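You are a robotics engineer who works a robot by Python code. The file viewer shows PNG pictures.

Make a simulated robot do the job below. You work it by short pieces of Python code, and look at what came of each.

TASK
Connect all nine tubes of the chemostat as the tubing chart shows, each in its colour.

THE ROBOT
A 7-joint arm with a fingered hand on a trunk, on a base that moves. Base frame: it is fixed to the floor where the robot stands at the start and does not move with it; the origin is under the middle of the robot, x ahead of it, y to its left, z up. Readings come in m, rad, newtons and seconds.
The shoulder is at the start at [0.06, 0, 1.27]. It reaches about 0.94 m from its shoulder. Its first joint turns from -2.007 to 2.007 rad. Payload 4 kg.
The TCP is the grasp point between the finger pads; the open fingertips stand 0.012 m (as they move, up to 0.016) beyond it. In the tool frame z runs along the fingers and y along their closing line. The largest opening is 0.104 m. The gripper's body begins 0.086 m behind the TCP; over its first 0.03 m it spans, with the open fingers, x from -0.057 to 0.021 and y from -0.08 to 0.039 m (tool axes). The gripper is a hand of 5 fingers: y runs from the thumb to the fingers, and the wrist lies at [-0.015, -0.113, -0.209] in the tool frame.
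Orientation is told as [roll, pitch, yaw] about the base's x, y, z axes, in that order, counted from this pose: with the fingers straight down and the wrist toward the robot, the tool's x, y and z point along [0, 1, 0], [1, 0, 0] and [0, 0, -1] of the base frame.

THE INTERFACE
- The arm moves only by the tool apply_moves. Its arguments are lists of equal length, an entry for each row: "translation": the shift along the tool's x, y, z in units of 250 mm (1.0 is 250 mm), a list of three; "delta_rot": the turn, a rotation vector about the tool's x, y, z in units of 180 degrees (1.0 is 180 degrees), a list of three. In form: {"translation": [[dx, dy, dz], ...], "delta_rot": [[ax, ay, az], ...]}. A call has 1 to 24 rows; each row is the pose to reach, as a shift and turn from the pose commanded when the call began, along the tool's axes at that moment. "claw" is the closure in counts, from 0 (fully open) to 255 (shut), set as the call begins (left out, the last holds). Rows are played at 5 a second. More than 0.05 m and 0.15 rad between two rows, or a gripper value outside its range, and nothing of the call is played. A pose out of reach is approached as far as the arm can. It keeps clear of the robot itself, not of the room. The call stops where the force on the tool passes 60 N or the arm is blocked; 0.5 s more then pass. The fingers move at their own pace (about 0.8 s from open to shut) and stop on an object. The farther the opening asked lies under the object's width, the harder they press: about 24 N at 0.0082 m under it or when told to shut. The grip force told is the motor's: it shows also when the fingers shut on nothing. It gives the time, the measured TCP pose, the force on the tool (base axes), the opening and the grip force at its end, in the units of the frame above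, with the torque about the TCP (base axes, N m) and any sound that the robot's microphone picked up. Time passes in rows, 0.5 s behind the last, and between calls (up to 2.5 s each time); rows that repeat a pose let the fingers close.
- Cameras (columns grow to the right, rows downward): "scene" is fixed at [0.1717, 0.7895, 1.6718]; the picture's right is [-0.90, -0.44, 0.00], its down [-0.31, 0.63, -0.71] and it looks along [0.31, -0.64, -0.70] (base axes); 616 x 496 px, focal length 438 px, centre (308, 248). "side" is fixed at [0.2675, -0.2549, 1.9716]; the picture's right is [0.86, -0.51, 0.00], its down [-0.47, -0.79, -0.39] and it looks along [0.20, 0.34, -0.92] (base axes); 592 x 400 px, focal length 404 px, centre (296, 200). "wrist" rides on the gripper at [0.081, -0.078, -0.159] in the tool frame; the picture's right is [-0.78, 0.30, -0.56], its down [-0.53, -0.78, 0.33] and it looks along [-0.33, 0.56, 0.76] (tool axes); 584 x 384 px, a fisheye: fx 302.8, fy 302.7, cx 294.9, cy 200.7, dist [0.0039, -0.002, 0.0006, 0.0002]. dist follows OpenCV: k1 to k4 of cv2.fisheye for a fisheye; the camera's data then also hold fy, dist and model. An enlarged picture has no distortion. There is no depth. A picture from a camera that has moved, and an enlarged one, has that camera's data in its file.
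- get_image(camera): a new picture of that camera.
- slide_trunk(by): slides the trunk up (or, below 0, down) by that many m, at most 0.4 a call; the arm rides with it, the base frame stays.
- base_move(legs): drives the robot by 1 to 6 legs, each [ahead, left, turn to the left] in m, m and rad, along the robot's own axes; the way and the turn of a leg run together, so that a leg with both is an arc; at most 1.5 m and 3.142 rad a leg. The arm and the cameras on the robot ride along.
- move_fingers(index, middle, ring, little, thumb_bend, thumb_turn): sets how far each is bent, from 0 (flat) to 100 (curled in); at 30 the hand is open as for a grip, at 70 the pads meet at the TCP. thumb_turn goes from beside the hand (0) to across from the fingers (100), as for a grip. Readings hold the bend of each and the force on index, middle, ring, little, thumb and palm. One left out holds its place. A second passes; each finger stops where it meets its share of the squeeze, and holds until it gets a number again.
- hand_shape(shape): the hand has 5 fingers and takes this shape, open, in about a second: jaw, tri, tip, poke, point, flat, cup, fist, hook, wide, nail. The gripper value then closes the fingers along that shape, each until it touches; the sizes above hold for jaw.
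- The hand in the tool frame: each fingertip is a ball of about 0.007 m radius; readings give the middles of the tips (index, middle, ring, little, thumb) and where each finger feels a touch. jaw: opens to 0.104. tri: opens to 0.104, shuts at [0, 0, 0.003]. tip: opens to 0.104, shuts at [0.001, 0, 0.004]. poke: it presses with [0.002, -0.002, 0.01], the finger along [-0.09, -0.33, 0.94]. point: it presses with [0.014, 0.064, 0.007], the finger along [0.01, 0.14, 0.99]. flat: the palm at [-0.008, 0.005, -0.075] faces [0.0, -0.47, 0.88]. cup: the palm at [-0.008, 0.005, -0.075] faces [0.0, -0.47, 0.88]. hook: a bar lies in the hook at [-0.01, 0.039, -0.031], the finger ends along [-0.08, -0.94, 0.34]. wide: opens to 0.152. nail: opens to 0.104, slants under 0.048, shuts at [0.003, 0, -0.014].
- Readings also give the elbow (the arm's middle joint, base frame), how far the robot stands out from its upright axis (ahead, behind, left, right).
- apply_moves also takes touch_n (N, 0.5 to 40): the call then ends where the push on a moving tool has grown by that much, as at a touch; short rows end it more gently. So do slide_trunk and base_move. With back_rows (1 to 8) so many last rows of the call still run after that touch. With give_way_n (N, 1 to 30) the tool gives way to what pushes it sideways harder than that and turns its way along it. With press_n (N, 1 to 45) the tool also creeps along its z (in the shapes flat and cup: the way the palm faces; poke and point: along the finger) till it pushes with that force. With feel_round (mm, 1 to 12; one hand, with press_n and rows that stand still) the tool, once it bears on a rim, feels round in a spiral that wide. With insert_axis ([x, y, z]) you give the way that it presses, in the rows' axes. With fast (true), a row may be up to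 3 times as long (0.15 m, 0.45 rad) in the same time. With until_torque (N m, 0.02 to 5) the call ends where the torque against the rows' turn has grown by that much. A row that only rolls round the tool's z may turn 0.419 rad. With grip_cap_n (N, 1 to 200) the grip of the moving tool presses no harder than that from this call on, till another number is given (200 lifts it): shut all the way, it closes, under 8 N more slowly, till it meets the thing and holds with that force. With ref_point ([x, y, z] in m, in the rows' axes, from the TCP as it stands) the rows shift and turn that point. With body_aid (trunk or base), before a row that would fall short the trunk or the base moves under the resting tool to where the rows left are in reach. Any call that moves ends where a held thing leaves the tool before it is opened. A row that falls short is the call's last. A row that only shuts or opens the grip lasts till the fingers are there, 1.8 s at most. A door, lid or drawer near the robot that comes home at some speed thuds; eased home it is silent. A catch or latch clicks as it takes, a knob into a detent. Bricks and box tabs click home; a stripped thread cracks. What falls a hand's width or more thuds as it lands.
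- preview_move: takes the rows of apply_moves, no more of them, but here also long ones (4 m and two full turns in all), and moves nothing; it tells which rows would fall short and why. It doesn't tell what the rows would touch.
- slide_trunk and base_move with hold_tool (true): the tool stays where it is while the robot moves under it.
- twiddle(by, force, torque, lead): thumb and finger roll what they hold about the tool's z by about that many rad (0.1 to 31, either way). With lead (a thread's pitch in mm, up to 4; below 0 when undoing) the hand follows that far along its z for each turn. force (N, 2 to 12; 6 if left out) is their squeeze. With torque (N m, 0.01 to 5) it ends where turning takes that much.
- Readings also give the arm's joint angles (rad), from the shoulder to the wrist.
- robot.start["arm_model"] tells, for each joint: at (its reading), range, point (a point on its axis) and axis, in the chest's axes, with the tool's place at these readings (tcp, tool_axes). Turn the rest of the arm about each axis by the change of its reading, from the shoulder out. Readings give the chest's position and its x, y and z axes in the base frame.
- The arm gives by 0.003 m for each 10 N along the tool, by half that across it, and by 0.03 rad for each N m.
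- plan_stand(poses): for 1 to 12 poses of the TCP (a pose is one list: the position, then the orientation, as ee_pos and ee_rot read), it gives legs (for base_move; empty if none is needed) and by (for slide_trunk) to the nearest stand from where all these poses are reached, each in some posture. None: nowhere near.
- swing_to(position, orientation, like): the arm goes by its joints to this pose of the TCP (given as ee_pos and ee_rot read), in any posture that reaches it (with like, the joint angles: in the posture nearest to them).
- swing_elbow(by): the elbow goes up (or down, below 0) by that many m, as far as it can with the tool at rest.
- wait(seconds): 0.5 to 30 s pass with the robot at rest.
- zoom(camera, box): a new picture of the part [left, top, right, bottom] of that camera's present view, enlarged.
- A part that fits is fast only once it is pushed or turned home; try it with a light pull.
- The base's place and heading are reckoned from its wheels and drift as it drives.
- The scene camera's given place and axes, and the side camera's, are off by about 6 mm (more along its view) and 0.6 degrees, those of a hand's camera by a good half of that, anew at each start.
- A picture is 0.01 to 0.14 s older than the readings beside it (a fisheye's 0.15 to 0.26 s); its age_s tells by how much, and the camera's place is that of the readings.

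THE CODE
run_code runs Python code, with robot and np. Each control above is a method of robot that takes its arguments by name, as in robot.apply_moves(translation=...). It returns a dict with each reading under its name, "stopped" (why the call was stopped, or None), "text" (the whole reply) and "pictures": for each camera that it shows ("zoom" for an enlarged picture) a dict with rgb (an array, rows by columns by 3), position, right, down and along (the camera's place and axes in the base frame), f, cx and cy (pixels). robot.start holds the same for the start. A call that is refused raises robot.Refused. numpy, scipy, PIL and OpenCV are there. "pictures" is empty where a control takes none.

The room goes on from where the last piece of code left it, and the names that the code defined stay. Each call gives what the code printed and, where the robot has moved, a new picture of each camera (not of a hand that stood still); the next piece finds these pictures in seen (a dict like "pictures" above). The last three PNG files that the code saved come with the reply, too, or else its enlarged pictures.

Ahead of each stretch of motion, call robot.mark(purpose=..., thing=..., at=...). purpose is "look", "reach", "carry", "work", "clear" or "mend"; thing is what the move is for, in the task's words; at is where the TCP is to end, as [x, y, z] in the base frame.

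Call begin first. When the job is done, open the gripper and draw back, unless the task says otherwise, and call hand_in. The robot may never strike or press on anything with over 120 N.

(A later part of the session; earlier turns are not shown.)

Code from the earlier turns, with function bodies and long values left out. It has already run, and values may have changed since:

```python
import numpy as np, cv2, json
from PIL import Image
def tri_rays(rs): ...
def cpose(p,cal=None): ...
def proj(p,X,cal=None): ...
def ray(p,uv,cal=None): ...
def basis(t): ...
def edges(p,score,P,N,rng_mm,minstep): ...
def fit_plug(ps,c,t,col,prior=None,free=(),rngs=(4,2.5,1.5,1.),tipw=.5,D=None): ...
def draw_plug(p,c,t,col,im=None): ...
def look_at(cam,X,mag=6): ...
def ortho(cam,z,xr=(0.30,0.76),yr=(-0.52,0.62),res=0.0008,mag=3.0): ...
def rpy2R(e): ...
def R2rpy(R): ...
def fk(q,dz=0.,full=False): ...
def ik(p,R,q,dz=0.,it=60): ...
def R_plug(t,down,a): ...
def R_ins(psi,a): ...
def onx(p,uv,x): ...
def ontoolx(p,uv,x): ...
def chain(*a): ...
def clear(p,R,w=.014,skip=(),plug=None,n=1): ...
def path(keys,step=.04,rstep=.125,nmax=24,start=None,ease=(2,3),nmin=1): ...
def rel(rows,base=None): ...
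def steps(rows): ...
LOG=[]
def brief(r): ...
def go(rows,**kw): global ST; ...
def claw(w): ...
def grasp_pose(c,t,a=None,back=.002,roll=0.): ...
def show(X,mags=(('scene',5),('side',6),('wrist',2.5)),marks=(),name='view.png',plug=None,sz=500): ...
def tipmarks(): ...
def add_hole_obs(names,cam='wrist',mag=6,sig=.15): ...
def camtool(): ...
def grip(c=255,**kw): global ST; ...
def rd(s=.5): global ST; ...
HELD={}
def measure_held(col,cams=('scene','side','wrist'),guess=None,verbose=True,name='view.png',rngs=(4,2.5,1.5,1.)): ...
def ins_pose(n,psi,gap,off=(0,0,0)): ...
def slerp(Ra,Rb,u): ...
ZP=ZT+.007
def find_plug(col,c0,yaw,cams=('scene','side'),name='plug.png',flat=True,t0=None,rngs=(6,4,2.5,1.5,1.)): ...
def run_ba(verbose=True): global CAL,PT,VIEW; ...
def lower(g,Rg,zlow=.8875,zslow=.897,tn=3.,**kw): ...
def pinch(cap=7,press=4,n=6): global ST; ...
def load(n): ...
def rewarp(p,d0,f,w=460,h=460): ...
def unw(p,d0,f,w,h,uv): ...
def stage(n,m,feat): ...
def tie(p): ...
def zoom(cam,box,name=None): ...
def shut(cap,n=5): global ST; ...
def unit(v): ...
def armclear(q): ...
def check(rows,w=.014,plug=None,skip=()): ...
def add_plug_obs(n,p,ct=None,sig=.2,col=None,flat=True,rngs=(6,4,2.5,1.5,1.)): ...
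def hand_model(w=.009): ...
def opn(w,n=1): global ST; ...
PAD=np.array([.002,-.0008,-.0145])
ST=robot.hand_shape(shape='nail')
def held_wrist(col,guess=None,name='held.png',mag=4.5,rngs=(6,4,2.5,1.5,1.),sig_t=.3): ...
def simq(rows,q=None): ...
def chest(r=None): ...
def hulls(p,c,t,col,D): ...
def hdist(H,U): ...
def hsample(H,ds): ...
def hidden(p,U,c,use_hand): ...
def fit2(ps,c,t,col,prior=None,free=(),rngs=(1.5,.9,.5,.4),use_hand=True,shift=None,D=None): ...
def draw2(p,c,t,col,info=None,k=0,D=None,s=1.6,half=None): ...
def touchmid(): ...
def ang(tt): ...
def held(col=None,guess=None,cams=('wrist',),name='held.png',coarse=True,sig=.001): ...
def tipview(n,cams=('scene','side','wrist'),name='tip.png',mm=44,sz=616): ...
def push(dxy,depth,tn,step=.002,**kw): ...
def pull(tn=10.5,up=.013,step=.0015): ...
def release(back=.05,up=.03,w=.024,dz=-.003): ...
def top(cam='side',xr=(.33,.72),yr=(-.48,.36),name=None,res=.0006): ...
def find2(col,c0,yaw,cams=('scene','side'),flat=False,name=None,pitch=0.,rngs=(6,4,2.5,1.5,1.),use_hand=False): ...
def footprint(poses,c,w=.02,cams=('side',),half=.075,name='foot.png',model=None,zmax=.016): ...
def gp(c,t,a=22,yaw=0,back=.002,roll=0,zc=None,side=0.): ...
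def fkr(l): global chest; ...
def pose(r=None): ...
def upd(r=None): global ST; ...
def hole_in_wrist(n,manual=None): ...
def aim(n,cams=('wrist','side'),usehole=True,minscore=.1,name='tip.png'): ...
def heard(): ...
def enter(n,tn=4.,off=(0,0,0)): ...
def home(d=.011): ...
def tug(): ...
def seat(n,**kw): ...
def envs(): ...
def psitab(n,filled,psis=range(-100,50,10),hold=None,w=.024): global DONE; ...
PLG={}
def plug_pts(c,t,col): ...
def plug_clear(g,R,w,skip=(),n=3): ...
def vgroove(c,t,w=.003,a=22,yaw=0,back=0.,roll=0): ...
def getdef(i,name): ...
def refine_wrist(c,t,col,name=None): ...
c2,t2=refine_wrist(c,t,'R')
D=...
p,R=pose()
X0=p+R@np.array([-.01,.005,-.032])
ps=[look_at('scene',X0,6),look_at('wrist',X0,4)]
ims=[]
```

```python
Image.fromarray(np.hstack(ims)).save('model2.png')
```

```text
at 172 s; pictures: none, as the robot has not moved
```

```python
import os
im=np.hstack(ims); Image.fromarray(im).resize((1614,718)).save('model3.png'); print(os.getcwd(),[(f,os.path.getsize(f)) for f in('model.png','model3.png','view.png')])
```

```text
/workdir/runs/start0 [('model.png', 1905280), ('model3.png', 1353485), ('view.png', 645413)]
at 172 s; pictures: model3.png
```

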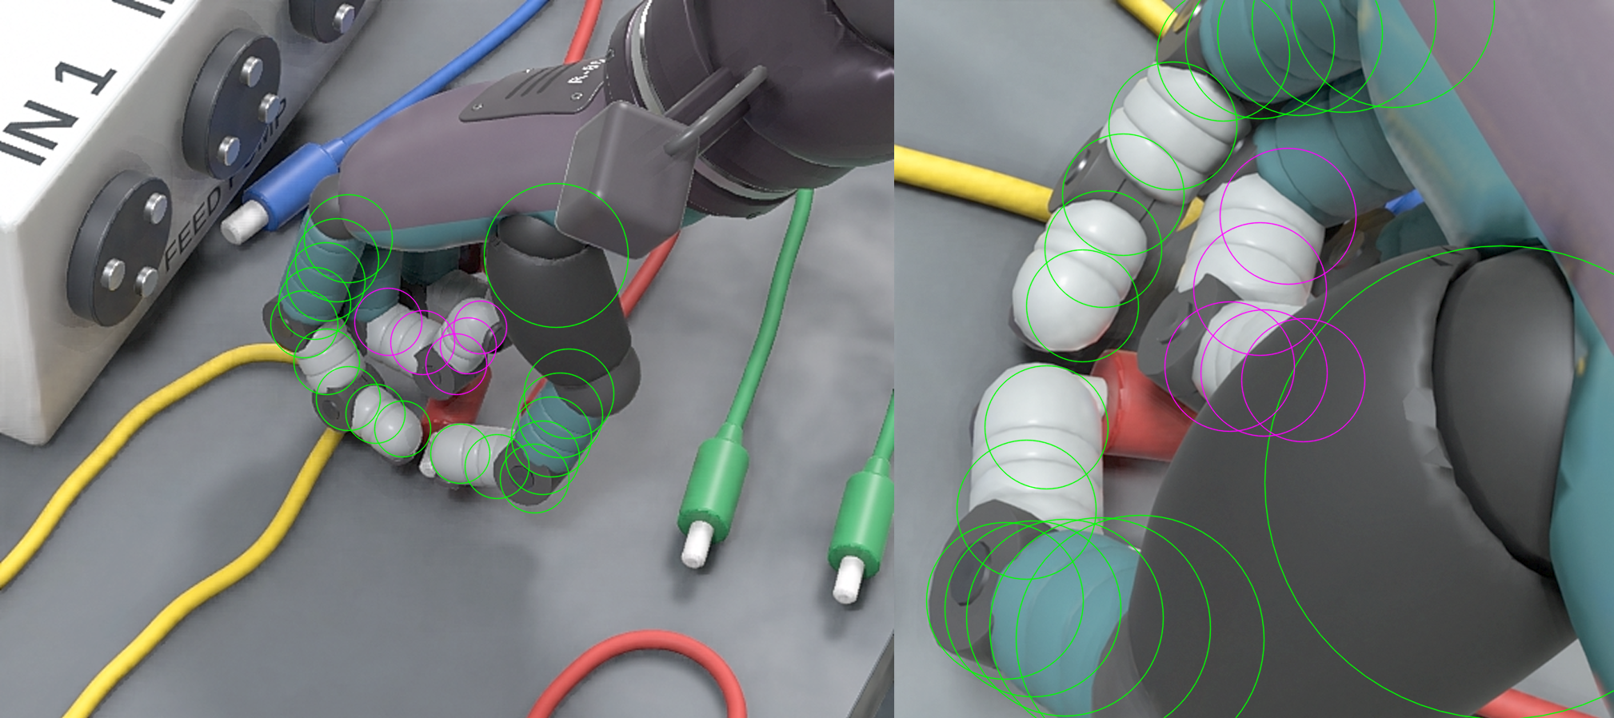

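```python
s0=900/ps[0]['rgb'].shape[0]*.8; s1=900/ps[1]['rgb'].shape[0]*.8
for n,a,b in [('mDIP',(439,372),(1183,323)),('iDIP',(331,408),(1083,166)),('tIP',(527,478),(972,572)),('iPIP',(278,318),(1188,14))]:
    X,e=tri_rays([ray(ps[0],np.array(a)/s0),ray(ps[1],(np.array(b)-[894.4,0])/s1)]); print(n,(R.T@(X-p)*1000).round(1),np.round(e,4))
print(ST['fingertips'],ST['bend'])
for r in LOG[-5:]: print(r['width'],r['bend'],r['fingertips'][1:4])
```

```text
mDIP [  0.3   1.3 -35.5] [0. 0.]
iDIP [  9.3  26.7 -16.4] [0.0004 0.0004]
tIP [ 10.  -32.7 -23.7] [0.0005 0.0005]
iPIP [ 10.6  44.3 -35.7] [0.0021 0.0021]
[[0.0029, 0.0085, -0.0132], [-0.0079, -0.0044, -0.0472], [-0.0244, -0.0067, -0.0558], [-0.0356, -0.0079, -0.0622], [0.0028, -0.0105, -0.0151]] [74.0, 93.0, 95.0, 96.0, 50.0, 100.0]
0.006 [75.0, 100.0, 100.0, 100.0, 50.0, 100.0] [[-0.0087, -0.0025, -0.059], [-0.0243, -0.0034, -0.0653], [-0.0369, -0.0041, -0.0715]]
0.0245 [71.0, 93.0, 95.0, 96.0, 50.0, 100.0] [[-0.0089, -0.0047, -0.0471], [-0.0252, -0.007, -0.0562], [-0.0357, -0.0096, -0.0617]]
0.0019 [76.0, 97.0, 99.0, 100.0, 100.0, 100.0] [[-0.0084, -0.0042, -0.0535], [-0.0249, -0.0073, -0.0607], [-0.0358, -0.0064, -0.067]]
0.0031 [76.0, 95.0, 97.0, 98.0, 100.0, 100.0] [[-0.0086, -0.0029, -0.0491], [-0.0251, -0.0074, -0.0578], [-0.0353, -0.0083, -0.0641]]
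0.0038 [74.0, 93.0, 95.0, 96.0, 50.0, 100.0] [[-0.0079, -0.0044, -0.0472], [-0.0244, -0.0067, -0.0558], [-0.0356, -0.0079, -0.0622]]
at 172 s; pictures: none, as the robot has not moved
```

```python
def hand_model(w=.009):
    d=(w-.009)/2
    H=chain(('itip',(.0025,.0113+d,-.0142),.0073),('iDIP',(.003,.0293+d,-.0164),.008),('iPIP',(.004,.044+.75*d,-.035),.009),('iMCP',(.006,.028,-.075),.012))
    H+=chain(('ttip',(.0025,-.0122-d,-.0152),.0077),('tIP',(.003,-.035-d,-.023),.0098),('tMCP',(.008,-.046-.7*d,-.060),.012),('tbase',(.005,-.03,-.088),.018))
    H+=chain(('mMCP',(-.012,.028,-.075),.011),('mPIP',(-.01,.025,-.035),.009),('mDIP',(-.0075,.0015,-.035),.0088),('mtip',(-.008,-.004,-.047),.007))
    H+=chain(('rMCP',(-.03,.025,-.078),.011),('rPIP',(-.028,.022,-.039),.009),('rDIP',(-.024,-.001,-.042),.0088),('rtip',(-.0245,-.007,-.055),.007))
    H+=chain(('lMCP',(-.047,.02,-.086),.011),('lPIP',(-.046,.016,-.048),.009),('lDIP',(-.039,-.002,-.049),.0085),('ltip',(-.036,-.009,-.062),.007))
    H+=[('palm',np.array((x,y,z)),.018) for x in(-.038,-.018,.004) for y,z in((.015,-.088),(-.01,-.103),(-.035,-.118))]
    H+=[('wrist',np.array(p),r) for p,r in(((-.015,-.06,-.14),.04),((-.015,-.09,-.18),.05),((-.015,-.113,-.209),.055))]
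    H+=[('cam',np.array((.086,-.085,-.167)),.024),('cam',np.array((.05,-.09,-.175)),.012)]
    return [h[0] for h in H],np.array([h[1] for h in H]),np.array([h[2] for h in H])
PLG['RMb']=(c2,t2,'R'); c,t=c2.copy(),t2.copy(); c[2]=ZP; t[2]=0; t=unit(t)
g,Rg=gp(c,t,a=17,yaw=-10,back=-.0215,roll=-3,zc=ZP+.001,side=.001)
print(g,pose()[0],plug_clear(g,Rg,.021,n=4))
robot.mark(purpose='reach',thing='red tube, first end',at=g.tolist())
p,R=pose()
rows=[(p+(g-p)*[.5,.5,0],slerp(R,Rg,.5)),(np.r_[g[:2],p[2]-.001],Rg)]+[(np.r_[g[:2],z],Rg) for z in np.arange(p[2]-.003,g[2]-.0021,-.0015)]
go(rows,claw=claw(.021),touch_n=2.5)
show(c+[0,.01,0],mags=(('scene',6),('wrist',4)))
```

```text
[0.4855 0.2328 0.8745] [0.4804 0.2326 0.8831] [(2.0, 'RMb', 'ttip'), (5.4, 'RMa', 'ttip'), (20.3, 'GMb', 'tIP'), (23.3, 'BMa', 'lPIP')]
t 174.3 stop stopped in row 8: the force on the tool changed by as much as was asked; the commanded pose now lies on the row's line, as far along as the tool got pos [0.4866, 0.233, 0.8755] F [0.7, -0.1, -0.1] T [-0.02, 0.01, -0.03] w 0.0206 grip 0.1 ff [0.1, 0.1, 0.1, 0.1, 0.1, 0.1]
  q [-0.702, 0.866, -0.251, 2.072, -0.035, -0.522, 0.738] elbow [0.2631, 0.1695, 1.401] trunk [-0.754, 0.236] tips [0.0031, 0.0178, -0.0142] [0.0025, -0.018, -0.0149]
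  > joints allow a turn about the tool's z of: [3.491, -6.109]
  > stops so far: 1
  > stopped in row 8: the force on the tool changed by as much as was asked; the commanded pose now lies on the row's line, as far along as the tool got
  off [0.9309 0.1732 2.809 ] [ 0.24 -0.14  0.  ]
at 174 s; pictures: scene, wrist, side, view.png
```

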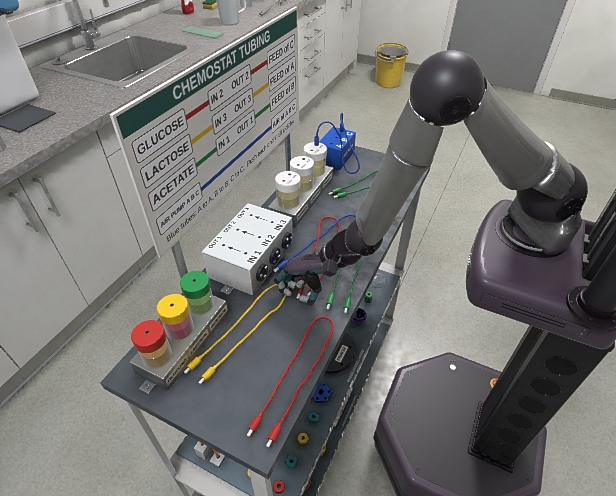

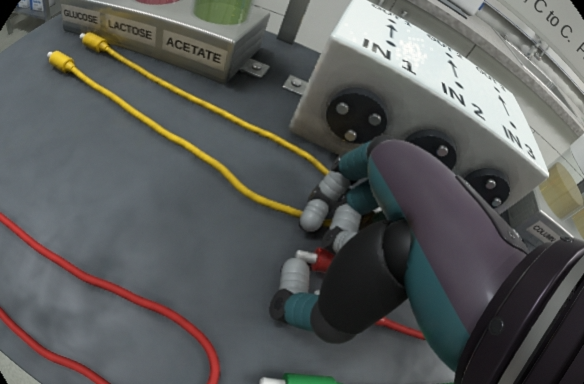

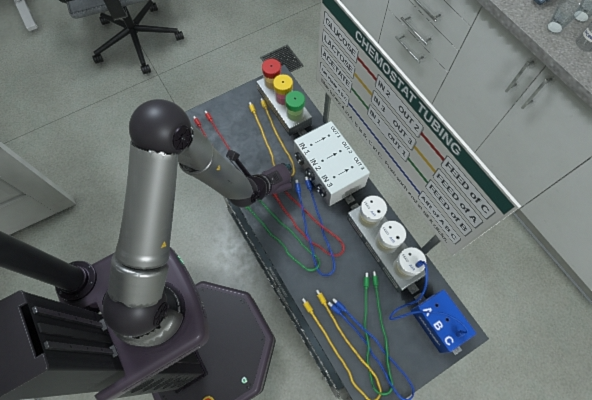

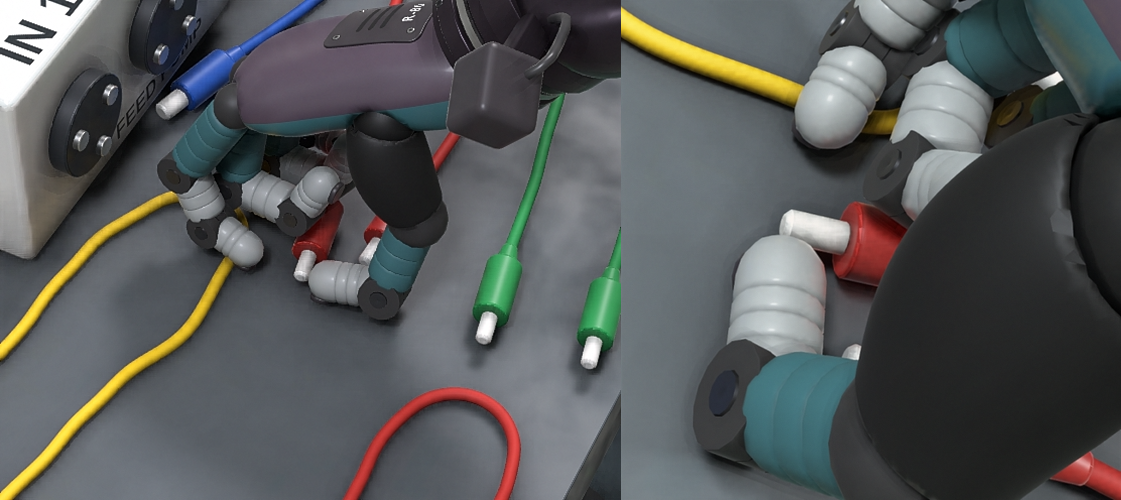

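```python
p,R=pose()
for k,c0,yw in [('RMb',(.482,.208),-3),('RMa',(.461,.191),2)]:
    PLG[k]=find2('R',c0,yw,cams=('scene','wrist'),flat=True,name=k+'.png',use_hand=False)+('R',)
print('pinch',p+R@PAD,'tips',p+R@np.array(ST['fingertips'][0]),p+R@np.array(ST['fingertips'][4]))
```

```text
plug [0.4849 0.209  0.8884] yaw -11.4 pitch 1.1 inl 60 79
plug [0.4608 0.1913 0.8877] yaw 1.3 pitch 2.6 inl 20 23
pinch [0.4851 0.2308 0.89  ] tips [0.5037 0.232  0.8911] [0.4679 0.2311 0.8896]
at 174 s; pictures: RMb.png, RMa.png
```

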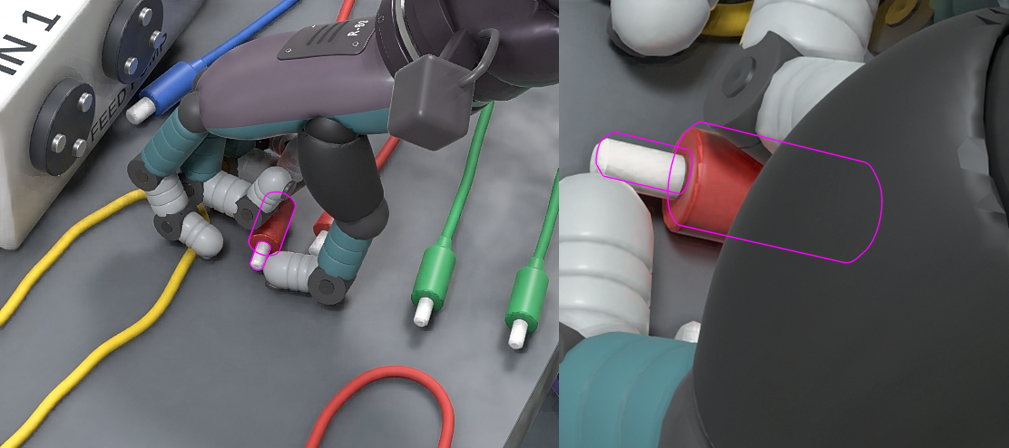

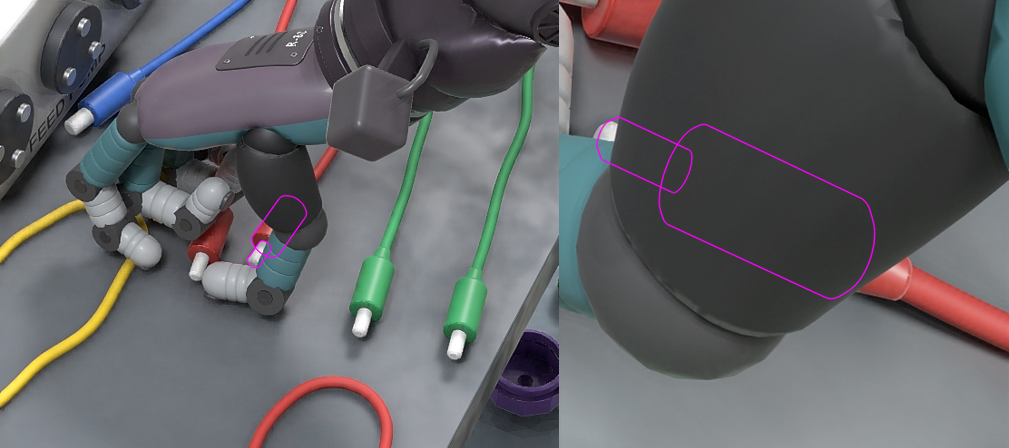

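```python
def pp(X,h,a=23,roll=0):
    "pose whose pinch point is at X, for a plug heading h (deg from +y toward +x)"
    t=np.array([np.sin(np.radians(h)),np.cos(np.radians(h)),0]); return gp(np.array(X,float),t,a=a,back=0,roll=roll)
zz=.8893
rows=[pp((.4832,.2295,zz+.0005),-1,18,-3),pp((.4825,.226,zz),-3,19,-3),pp((.4828,.221,zz),-4,20,-3),pp((.4835,.2155,zz),-5,22,-3),pp((.4843,.2105,zz),-6,23,-3),pp((.4848,.2072,zz),-7,24,-3)]
rows+=[rows[-1]]
robot.mark(purpose='reach',thing='red tube, first end',at=rows[-1][0].tolist())
go(rows)
show(PLG['RMb'][0],mags=(('scene',6),('wrist',4)))
```

```text
t 176.2 stop None pos [0.4849, 0.2131, 0.8757] F [0.1, 1.3, 0.9] T [-0.01, 0.0, 0.02] w 0.0209 grip 0.0 ff [0.0, 0.0, 0.0, 0.0, 0.3, 0.0]
  q [-0.421, 0.873, -0.127, 2.096, -0.414, -0.661, 0.827] elbow [0.3032, 0.108, 1.3948] trunk [-0.754, 0.236] tips [0.0016, 0.0177, -0.0139] [0.0025, -0.018, -0.0149]
  > joints allow a turn about the tool's z of: [3.665, -5.934]
  > stops so far: 1
  off [-1.4082  0.9592  0.1716] [-0.17  0.24 -0.03]
at 176 s; pictures: scene, wrist, side, view.png
```

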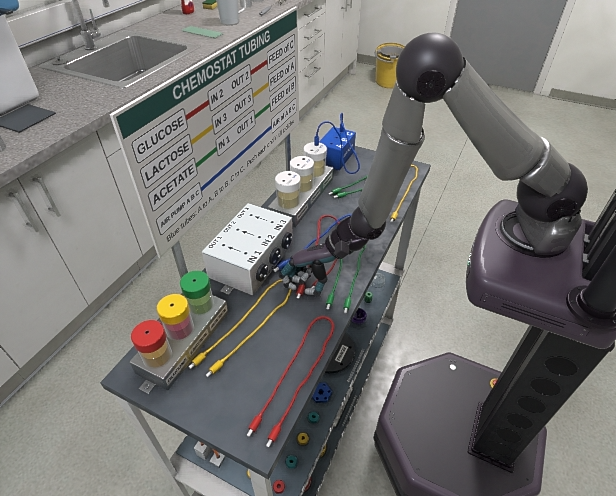

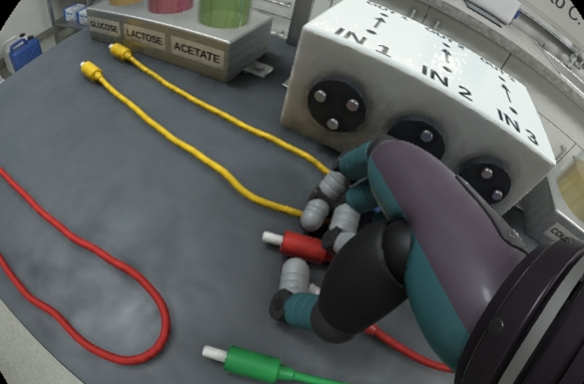

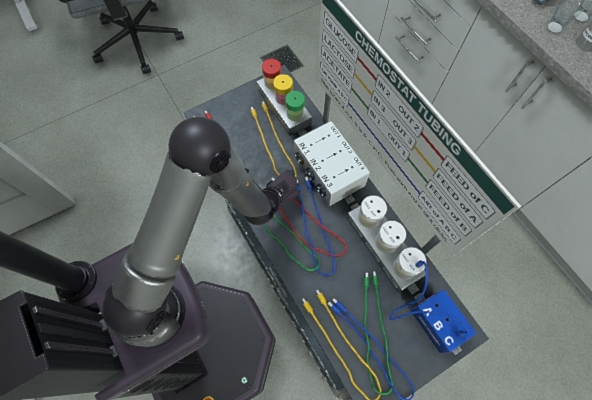

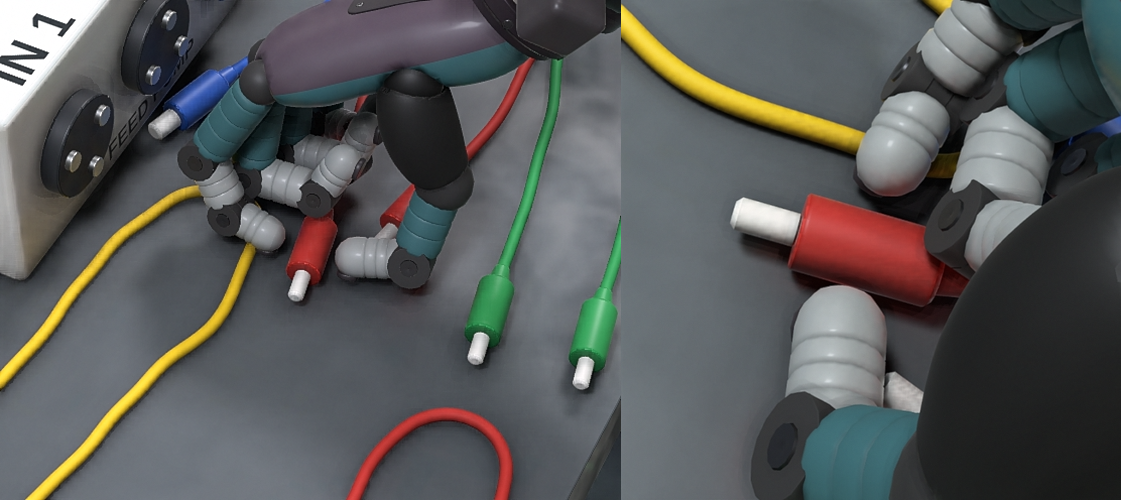

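```python
c,t=refine_wrist(np.array([.4840,.209,ZP]),unit(np.array([-.19,.98,0])),'R'); p,R=pose(); print('plug in tool',(R.T@(c-p)*1000).round(1),'pinch behind centre',round((c-p-R@PAD)@t*1000,1))
robot.mark(purpose='reach',thing='red tube, first end',at=p.tolist())
shut(12)
p,R=pose(); HELD.update(c=R.T@(c-p),t=R.T@t,col='R')
if ST['width']>.005:
    rows=[(p+[0,0,z],R) for z in(.002,.006,.012,.02,.027,.03,.03)]
    robot.mark(purpose='carry',thing='red tube, first end, to FEED of column C',at=rows[-1][0].tolist())
    go(rows); held('R')
```

```text
wrist says [-0.5 -0.6  0.4] heading -10.2 inl 83 88
plug in tool [  1.8  -1.  -13.4] pinch behind centre 0.3
t 178.8 stop None pos [0.4854, 0.2126, 0.8762] F [0.2, -1.3, 1.8] T [-0.02, 0.01, -0.01] w 0.0071 grip 9.0 ff [9.8, 0.1, 0.0, 0.0, 10.1, 0.0]
  q [-0.419, 0.871, -0.127, 2.096, -0.415, -0.66, 0.829] elbow [0.3068, 0.1102, 1.3978] trunk [-0.754, 0.236] tips [0.0053, 0.0091, -0.0139] [0.0028, -0.0129, -0.0153]
  > mean force: [0.24, 0.02, 1.65]
  > touch: [[0.0051, 0.0048, -0.011], -, -, -, [0.0052, -0.0088, -0.0113]]
  > joints allow a turn about the tool's z of: [3.665, -5.934]
  > stops so far: 1
t 180.7 stop None pos [0.4838, 0.2113, 0.9044] F [-0.4, 0.5, 0.6] T [0.03, -0.01, 0.0] w 0.0068 grip 5.7 ff [4.9, 0.1, 0.0, 0.0, 5.1, 0.0]
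  q [-0.403, 0.775, -0.112, 2.129, -0.45, -0.597, 0.85] elbow [0.2817, 0.0968, 1.4249] trunk [-0.754, 0.236] tips [0.0038, 0.0095, -0.0132] [0.0028, -0.0129, -0.0153]
  > touch: [[0.0024, 0.005, -0.011], -, -, -, [0.0023, -0.0083, -0.0112]]
  > joints allow a turn about the tool's z of: [3.665, -5.934]
  > stops so far: 1
  off [-1.6533 -1.0021 -1.5271] [-0.03  0.06  0.  ]
held [  2.   -1.6 -11.1] a,side (np.float64(19.7), np.float64(-3.8)) pinch at 1.7 miss [ 0.2 -0.1 -0.6] inl 63 67 shift [[-0.0, 0.0]] | world tip [0.4771 0.2324 0.9172] tilt [-10.8  56.1]
at 181 s; pictures: scene, wrist, side, held.png
```

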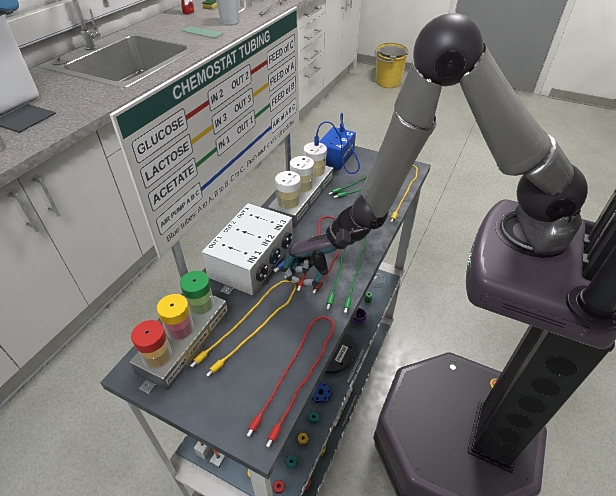

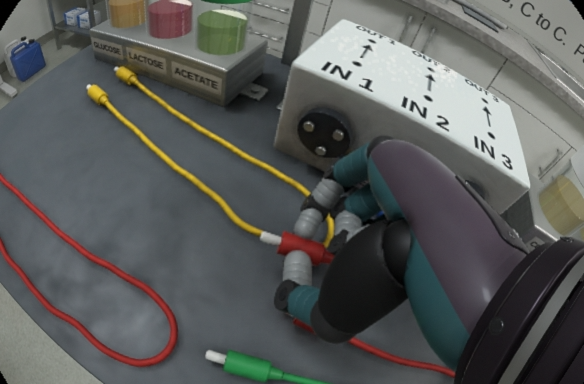

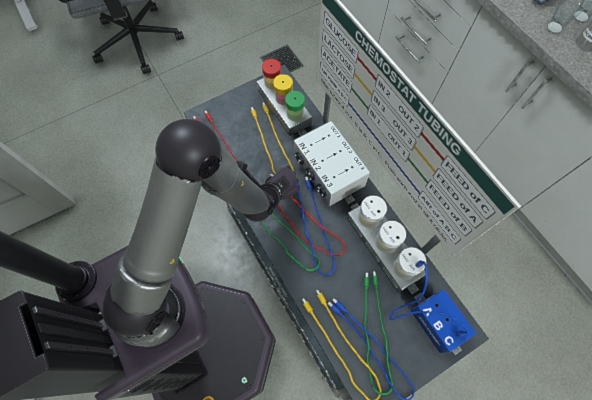

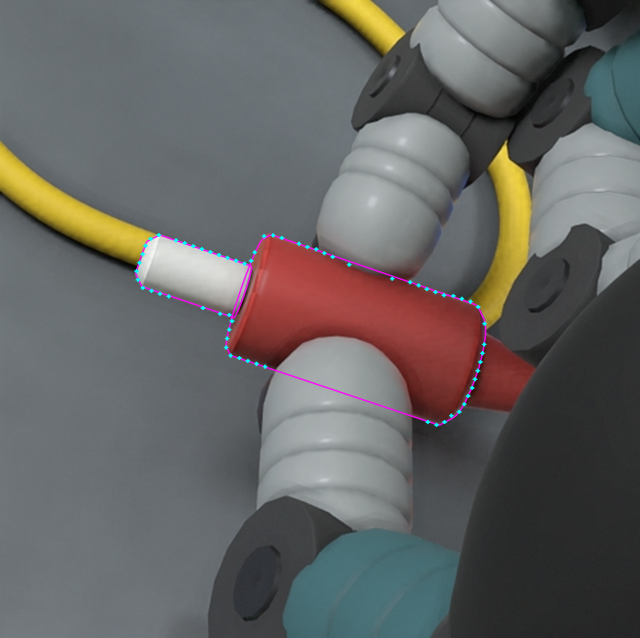

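```python
PLG['RMa']=find2('R',(.456,.178),10,cams=('scene',),flat=True)+('R',)
a=ortho('scene',ZP-.004,xr=(.36,.60),yr=(.08,.34),res=.0004,mag=6); b=ortho('side',ZP-.004,xr=(.36,.60),yr=(.08,.34),res=.0004,mag=6)
Image.fromarray(np.hstack([a,b])).save('top2.png')
```

```text
plug [0.4541 0.1787 0.8878] yaw 1.2 pitch 0.8 inl 41 44
at 181 s; pictures: top2.png
```

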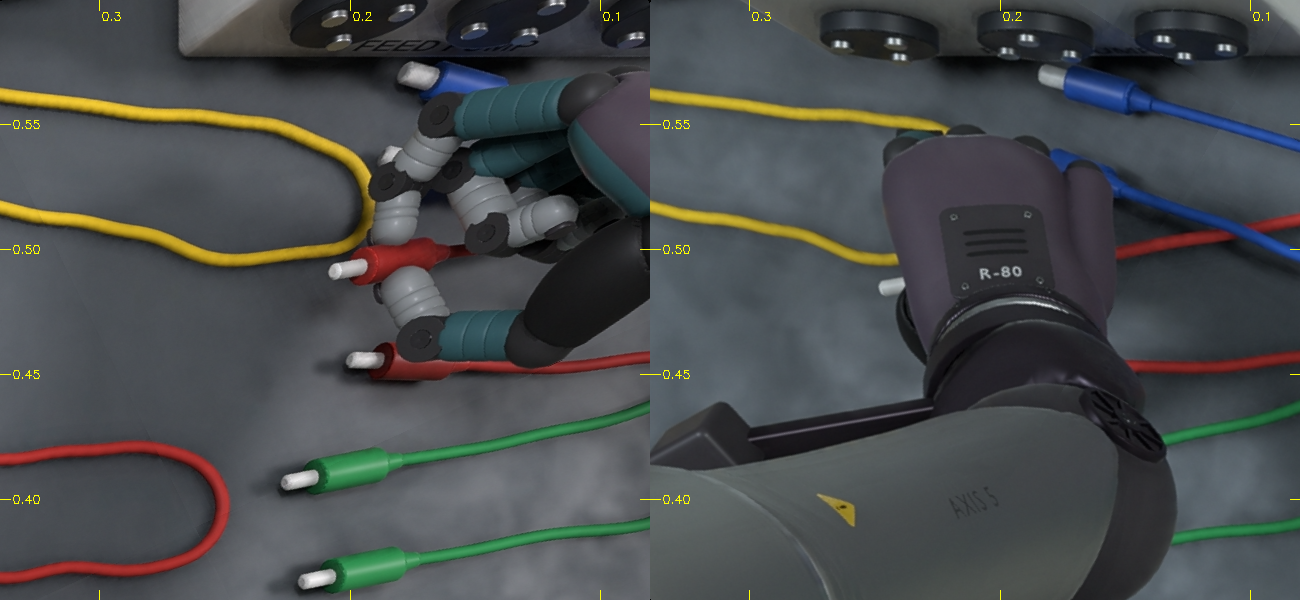

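```python
shut(14,n=4); held('R')
p,R=pose(); X0=p+R@PAD
q=look_at('scene',X0,6); o,Rc=cpose(q); d=Rc.T@(X0-o); im=rewarp(q,d,700/.06*d[2],700,700); Image.fromarray((255*(im/255.)**.6).astype(np.uint8)).save('front.png')
```

```text
t 181.6 stop None pos [0.4841, 0.2116, 0.9044] F [-0.6, 0.3, -0.2] T [0.0, -0.01, 0.02] w 0.0069 grip 6.1 ff [5.8, 0.0, 0.0, 0.0, 6.0, 0.0]
  q [-0.403, 0.775, -0.112, 2.128, -0.45, -0.595, 0.85] elbow [0.2817, 0.0968, 1.4249] trunk [-0.754, 0.236] tips [0.0028, 0.0098, -0.0132] [0.0028, -0.0129, -0.0153]
  > mean force: [0.1, -0.01, -0.2]
  > touch: [[0.0021, 0.0054, -0.0111], -, -, -, [0.0034, -0.0083, -0.0122]]
  > joints allow a turn about the tool's z of: [3.665, -5.934]
  > stops so far: 1
held [  1.8  -1.7 -11.3] a,side (np.float64(20.2), np.float64(-1.7)) pinch at 1.5 miss [ 0.2  0.  -0.6] inl 63 68 shift [[-0.0, 0.0]] | world tip [0.4783 0.2325 0.9171] tilt [-8.8 56.5]
at 182 s; pictures: scene, wrist, side, held.png, front.png
```

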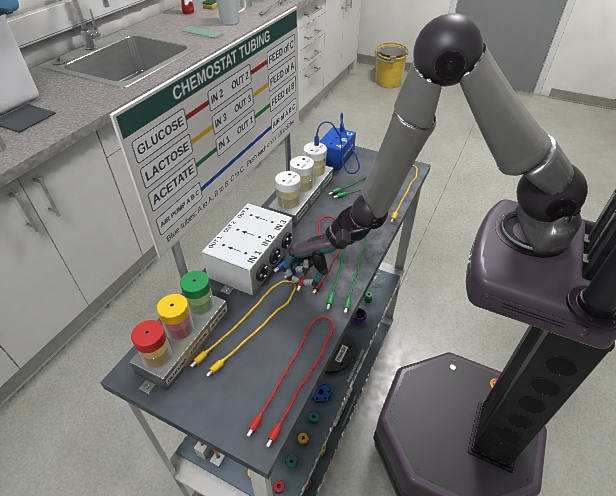

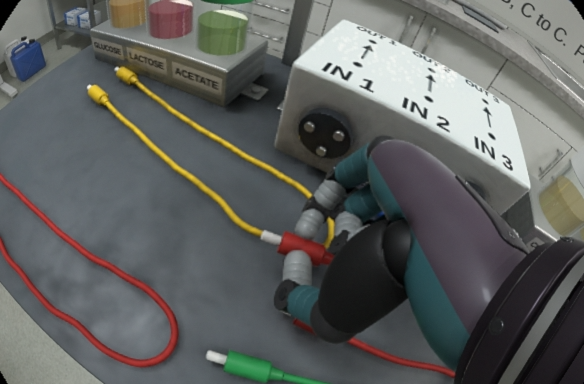

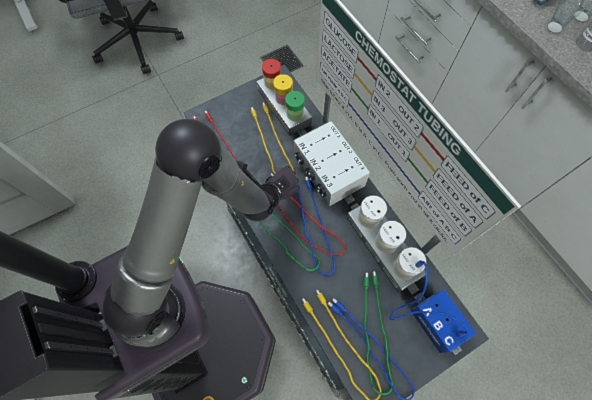

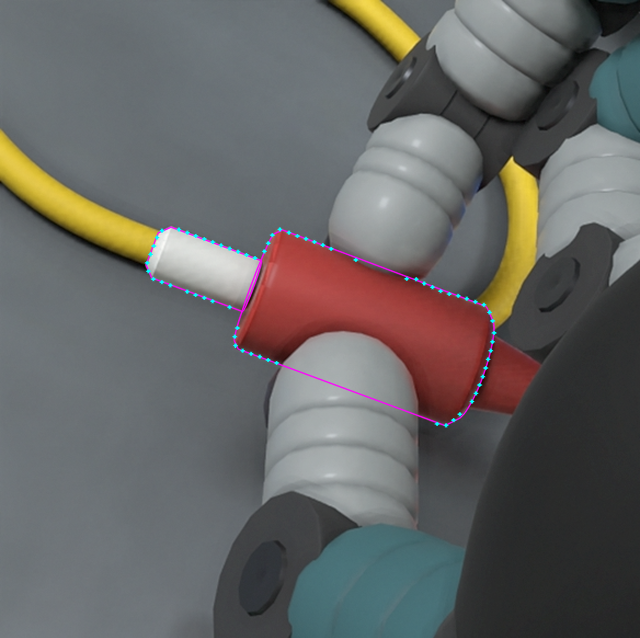

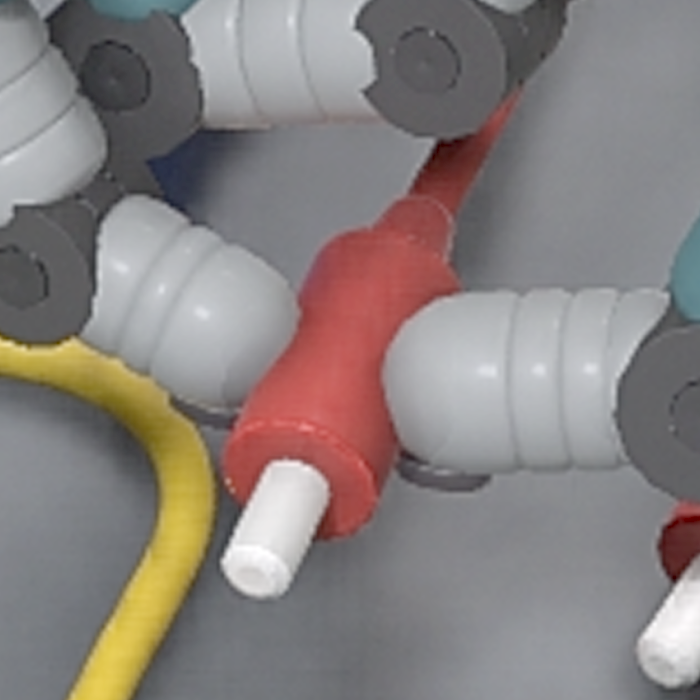

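```python
p,R=pose(); h,Rh=ins_pose('FC',-62,.014); pl=(HELD['c'],HELD['t'])
print('seated clearance',clear(*ins_pose('FC',-62,-.011),.024,n=4))
keys=[(p+[-.005,-.03,.075],slerp(R,Rh,.18)),(np.array([.51,.03,1.08]),slerp(R,Rh,.6)),(h+[-.045,.035,.04],Rh),(h+[0,0,.015],Rh),(h,Rh)]
rows=path(keys,step=.03,rstep=.11,ease=(3,4),nmax=23); rows+=[rows[-1]]
if check(rows,w=.008,plug=pl):
    robot.mark(purpose='carry',thing='red tube, first end, to FEED of column C',at=h.tolist())
    go(rows)
    if ST['width']>.004: aim('FC')
```

```text
seated clearance [(0.0061, 'colC', 'ttip'), (0.0145, 'colB', 'iPIP'), (0.0179, 'plugAC', 'ttip'), (0.0219, 'neckAC', 'ttip')]
rows 23 steps [0.029 0.107] least 21 (0.014, 'colC', 'ptip') end (0.014, 'colC', 'ptip') forearm (0.132, 'colA') qend [-0.71  1.33 -1.24  1.89 -0.08 -0.68 -0.06] ik 0.0001
   ['every row is in reach']
t 186.6 stop None pos [0.6531, -0.185, 1.0436] F [-0.2, 0.5, 0.2] T [0.0, 0.0, -0.02] w 0.0055 grip 6.5 ff [6.2, 0.1, 0.0, 0.1, 6.0, 0.0]
  q [-0.709, 1.326, -1.239, 1.892, -0.077, -0.679, -0.054] elbow [0.3183, 0.2206, 1.2571] trunk [-0.754, 0.236] tips [0.0028, 0.0096, -0.0123] [0.0028, -0.0129, -0.0153]
  > touch: [[0.0011, 0.0036, -0.0091], -, -, -, [0.0009, -0.008, -0.0095]]
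  > joints allow a turn about the tool's z of: [5.934, -3.665]
  > stops so far: 1
  off [0.4911 0.6214 1.2013] [-0.11 -0.03  0.02]
hole in wrist: off mm [-0.89 -0.79] score 0.29 hand shift [-0.18 -0.39  1.1 ]
held [  5.2  -5.8 -14.2] a,side (np.float64(14.0), np.float64(-9.9)) pinch at -2.1 miss [-0.3  3.7  3.9] inl 15 24 shift [[0.0, 0.0]] | world tip [ 0.6364 -0.1742  1.0196] tilt [-10.1   1.6]
all views: moved [-1.   0.5 -0.2] points [30, 2] inl 18 32 shift [[0.0, 0.0], [-0.1, 0.0]]
tip to port mm [ 10.9  -3.9 -14.7] tilt [-11.1   2.6]
at 187 s; pictures: scene, wrist, side, tip.png
```

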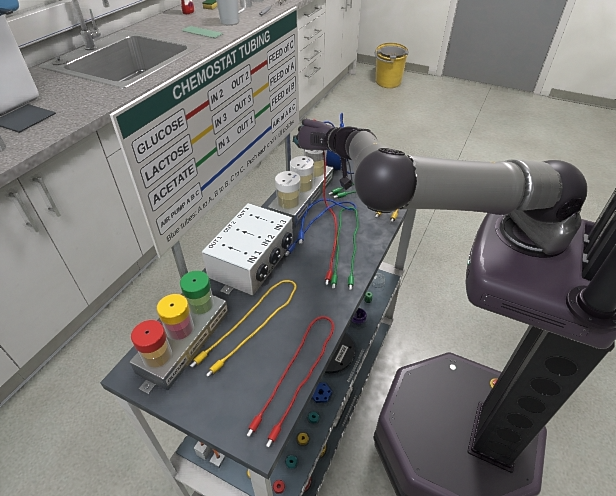

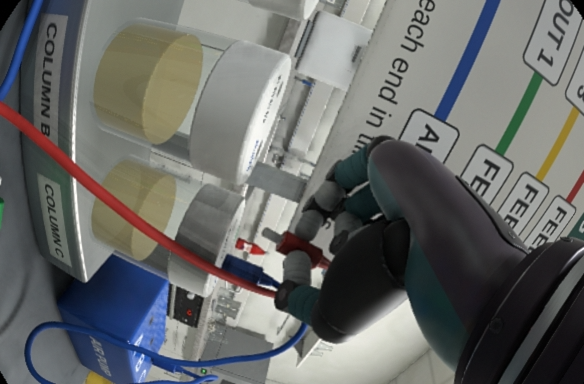

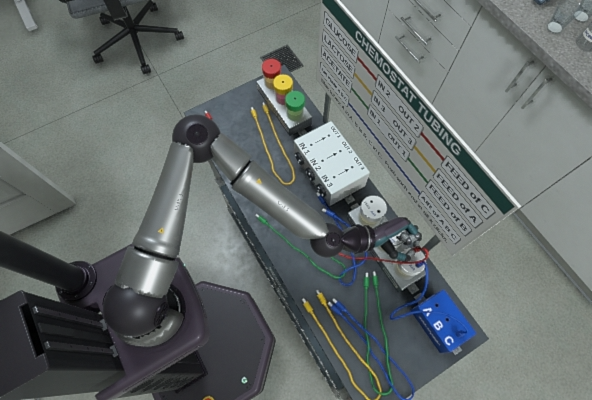

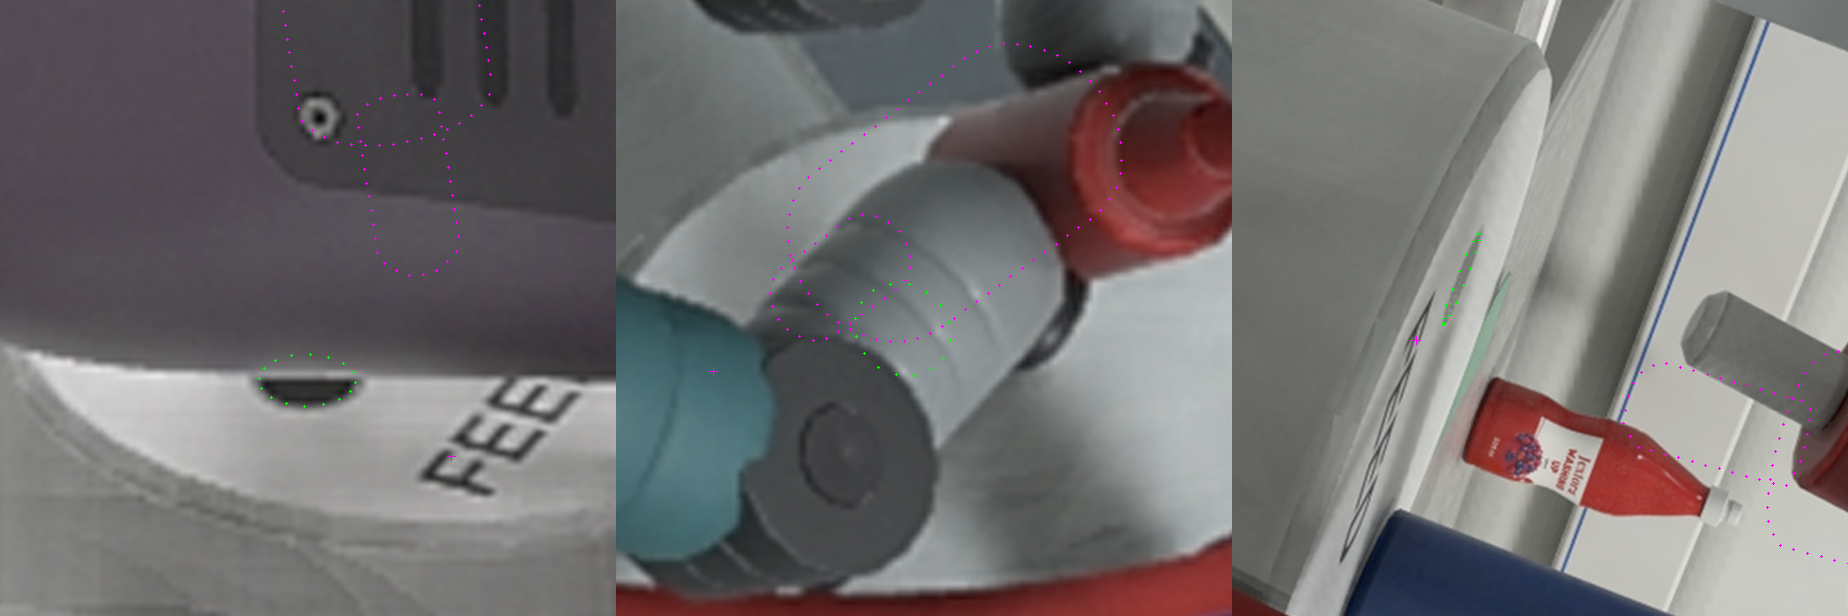

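```python
def held_search(col,c0=None,cams=('wrist',),As=(30,20,10,0,-10,-20),name='held.png'):
    p,R=pose(); m=touchmid(); q=look_at('wrist',p+R@(m+[.005,0,0]),5); best=None
    for a in As:
        for s in(-.002,.002):
            t=R@np.array([np.cos(np.radians(a)),0,np.sin(np.radians(a))]); c=p+R@m+s*t; M=p+R@m; tg=t.copy()
            def pri(c,t): d=M-c; return (d-(d@t)*t)/.001
            try:
                c,t,i=fit_plug([q],c,t,col,prior=lambda c,t:np.r_[pri(c,t)*3,(t-tg)/.1],rngs=(5,3,1.5))
                c,t,i=fit2([q],c,t,col,prior=pri,shift=[1e-3])
            except Exception as e: continue
            if best is None or i['inl']>best[0]: best=(i['inl'],R.T@(c-p),R.T@t)
    return held(col,best[1:],cams=cams,coarse=False,name=name)
held_search('R',cams=('wrist','side'))
show(PT['FC']+[-.05,.04,-.02],mags=(('scene',3),('side',2.2)),sz=600)
```

```text
held [ 1.7 -2.  -9.4] a,side (np.float64(7.6), np.float64(0.7)) pinch at 0.9 miss [ 0.2  0.1 -1.6] inl 77 87 shift [[-0.0, 0.0], [0.4, -0.0]] | world tip [ 0.6452 -0.1729  1.0215] tilt [-3.7 12.1]
at 187 s; pictures: held.png, view.png
```

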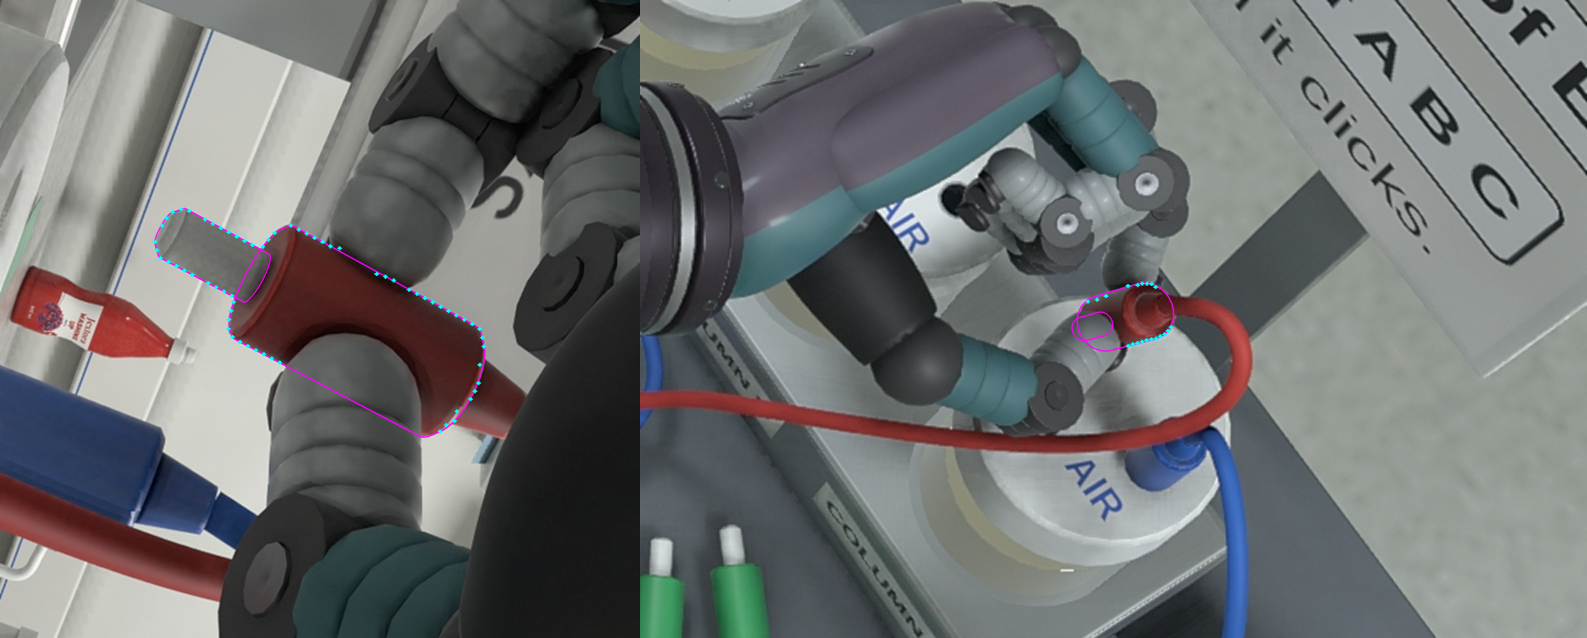

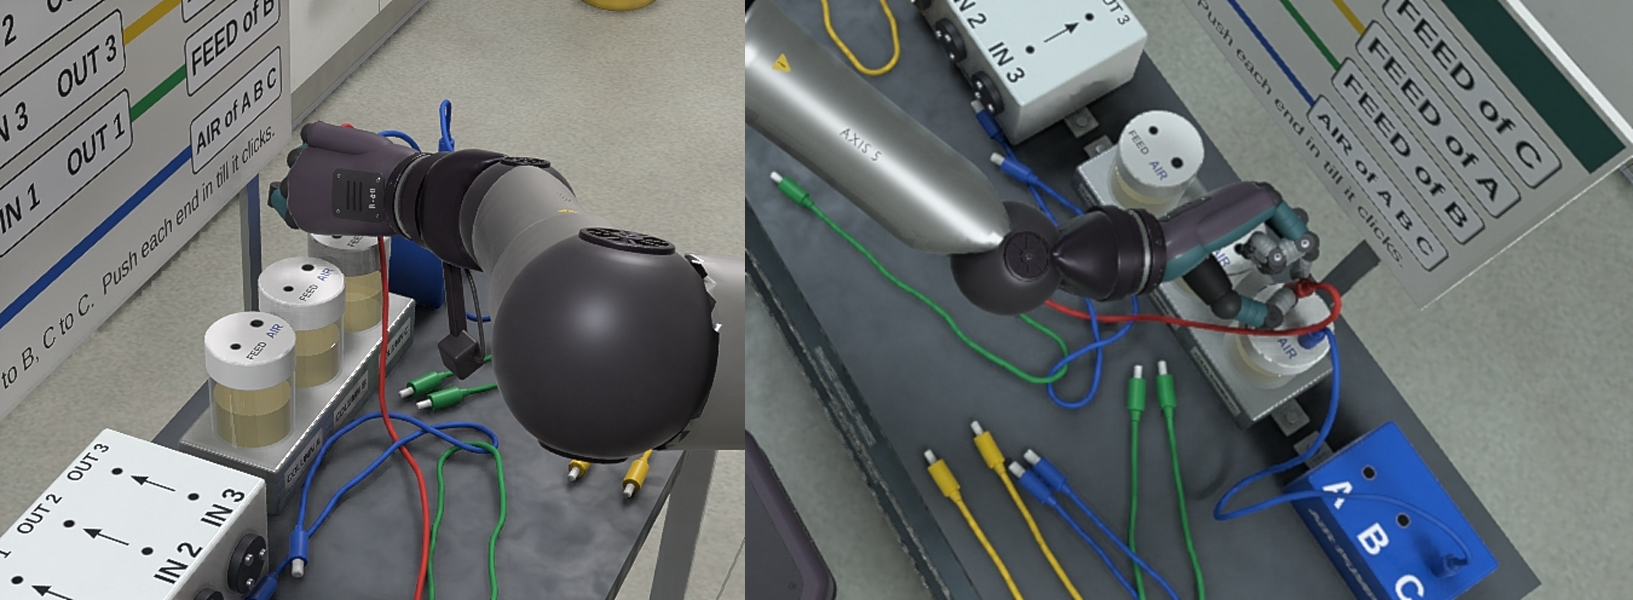

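```python
for psi in(-62,-55,-48,-42):
    g,Rg=ins_pose('FC',psi,-.011); print(psi,g.round(4),clear(g,Rg,.008,n=5))
p,R=pose(); print('cam',p+R@np.array([.086,-.085,-.167]),(g+Rg@np.array([.086,-.085,-.167])))
```

```text
-62 [ 0.652  -0.1846  1.0193] [(0.0039, 'colB', 'palm'), (0.0051, 'colC', 'tIP'), (0.0199, 'plugAC', 'ttip'), (0.0239, 'neckAC', 'ttip'), (0.0266, 'colA', 'palm')]
-55 [ 0.6529 -0.1838  1.0193] [(0.0039, 'colB', 'palm'), (0.0051, 'colC', 'tIP'), (0.0186, 'plugAC', 'ttip'), (0.0226, 'neckAC', 'ttip'), (0.0317, 'colA', 'palm')]
-48 [ 0.6536 -0.1829  1.0193] [(0.0039, 'colB', 'palm'), (0.0051, 'colC', 'tIP'), (0.0172, 'plugAC', 'ttip'), (0.0212, 'neckAC', 'ttip'), (0.0383, 'colA', 'iMCP')]
-42 [ 0.6542 -0.182   1.0193] [(0.0047, 'colC', 'tIP'), (0.0053, 'colB', 'palm'), (0.0153, 'plugAC', 'ttip'), (0.0193, 'neckAC', 'ttip'), (0.0423, 'colA', 'iMCP')]
cam [ 0.4923 -0.059   1.0185] [ 0.4653 -0.1277  0.9571]
at 187 s; pictures: none, as the robot has not moved
```

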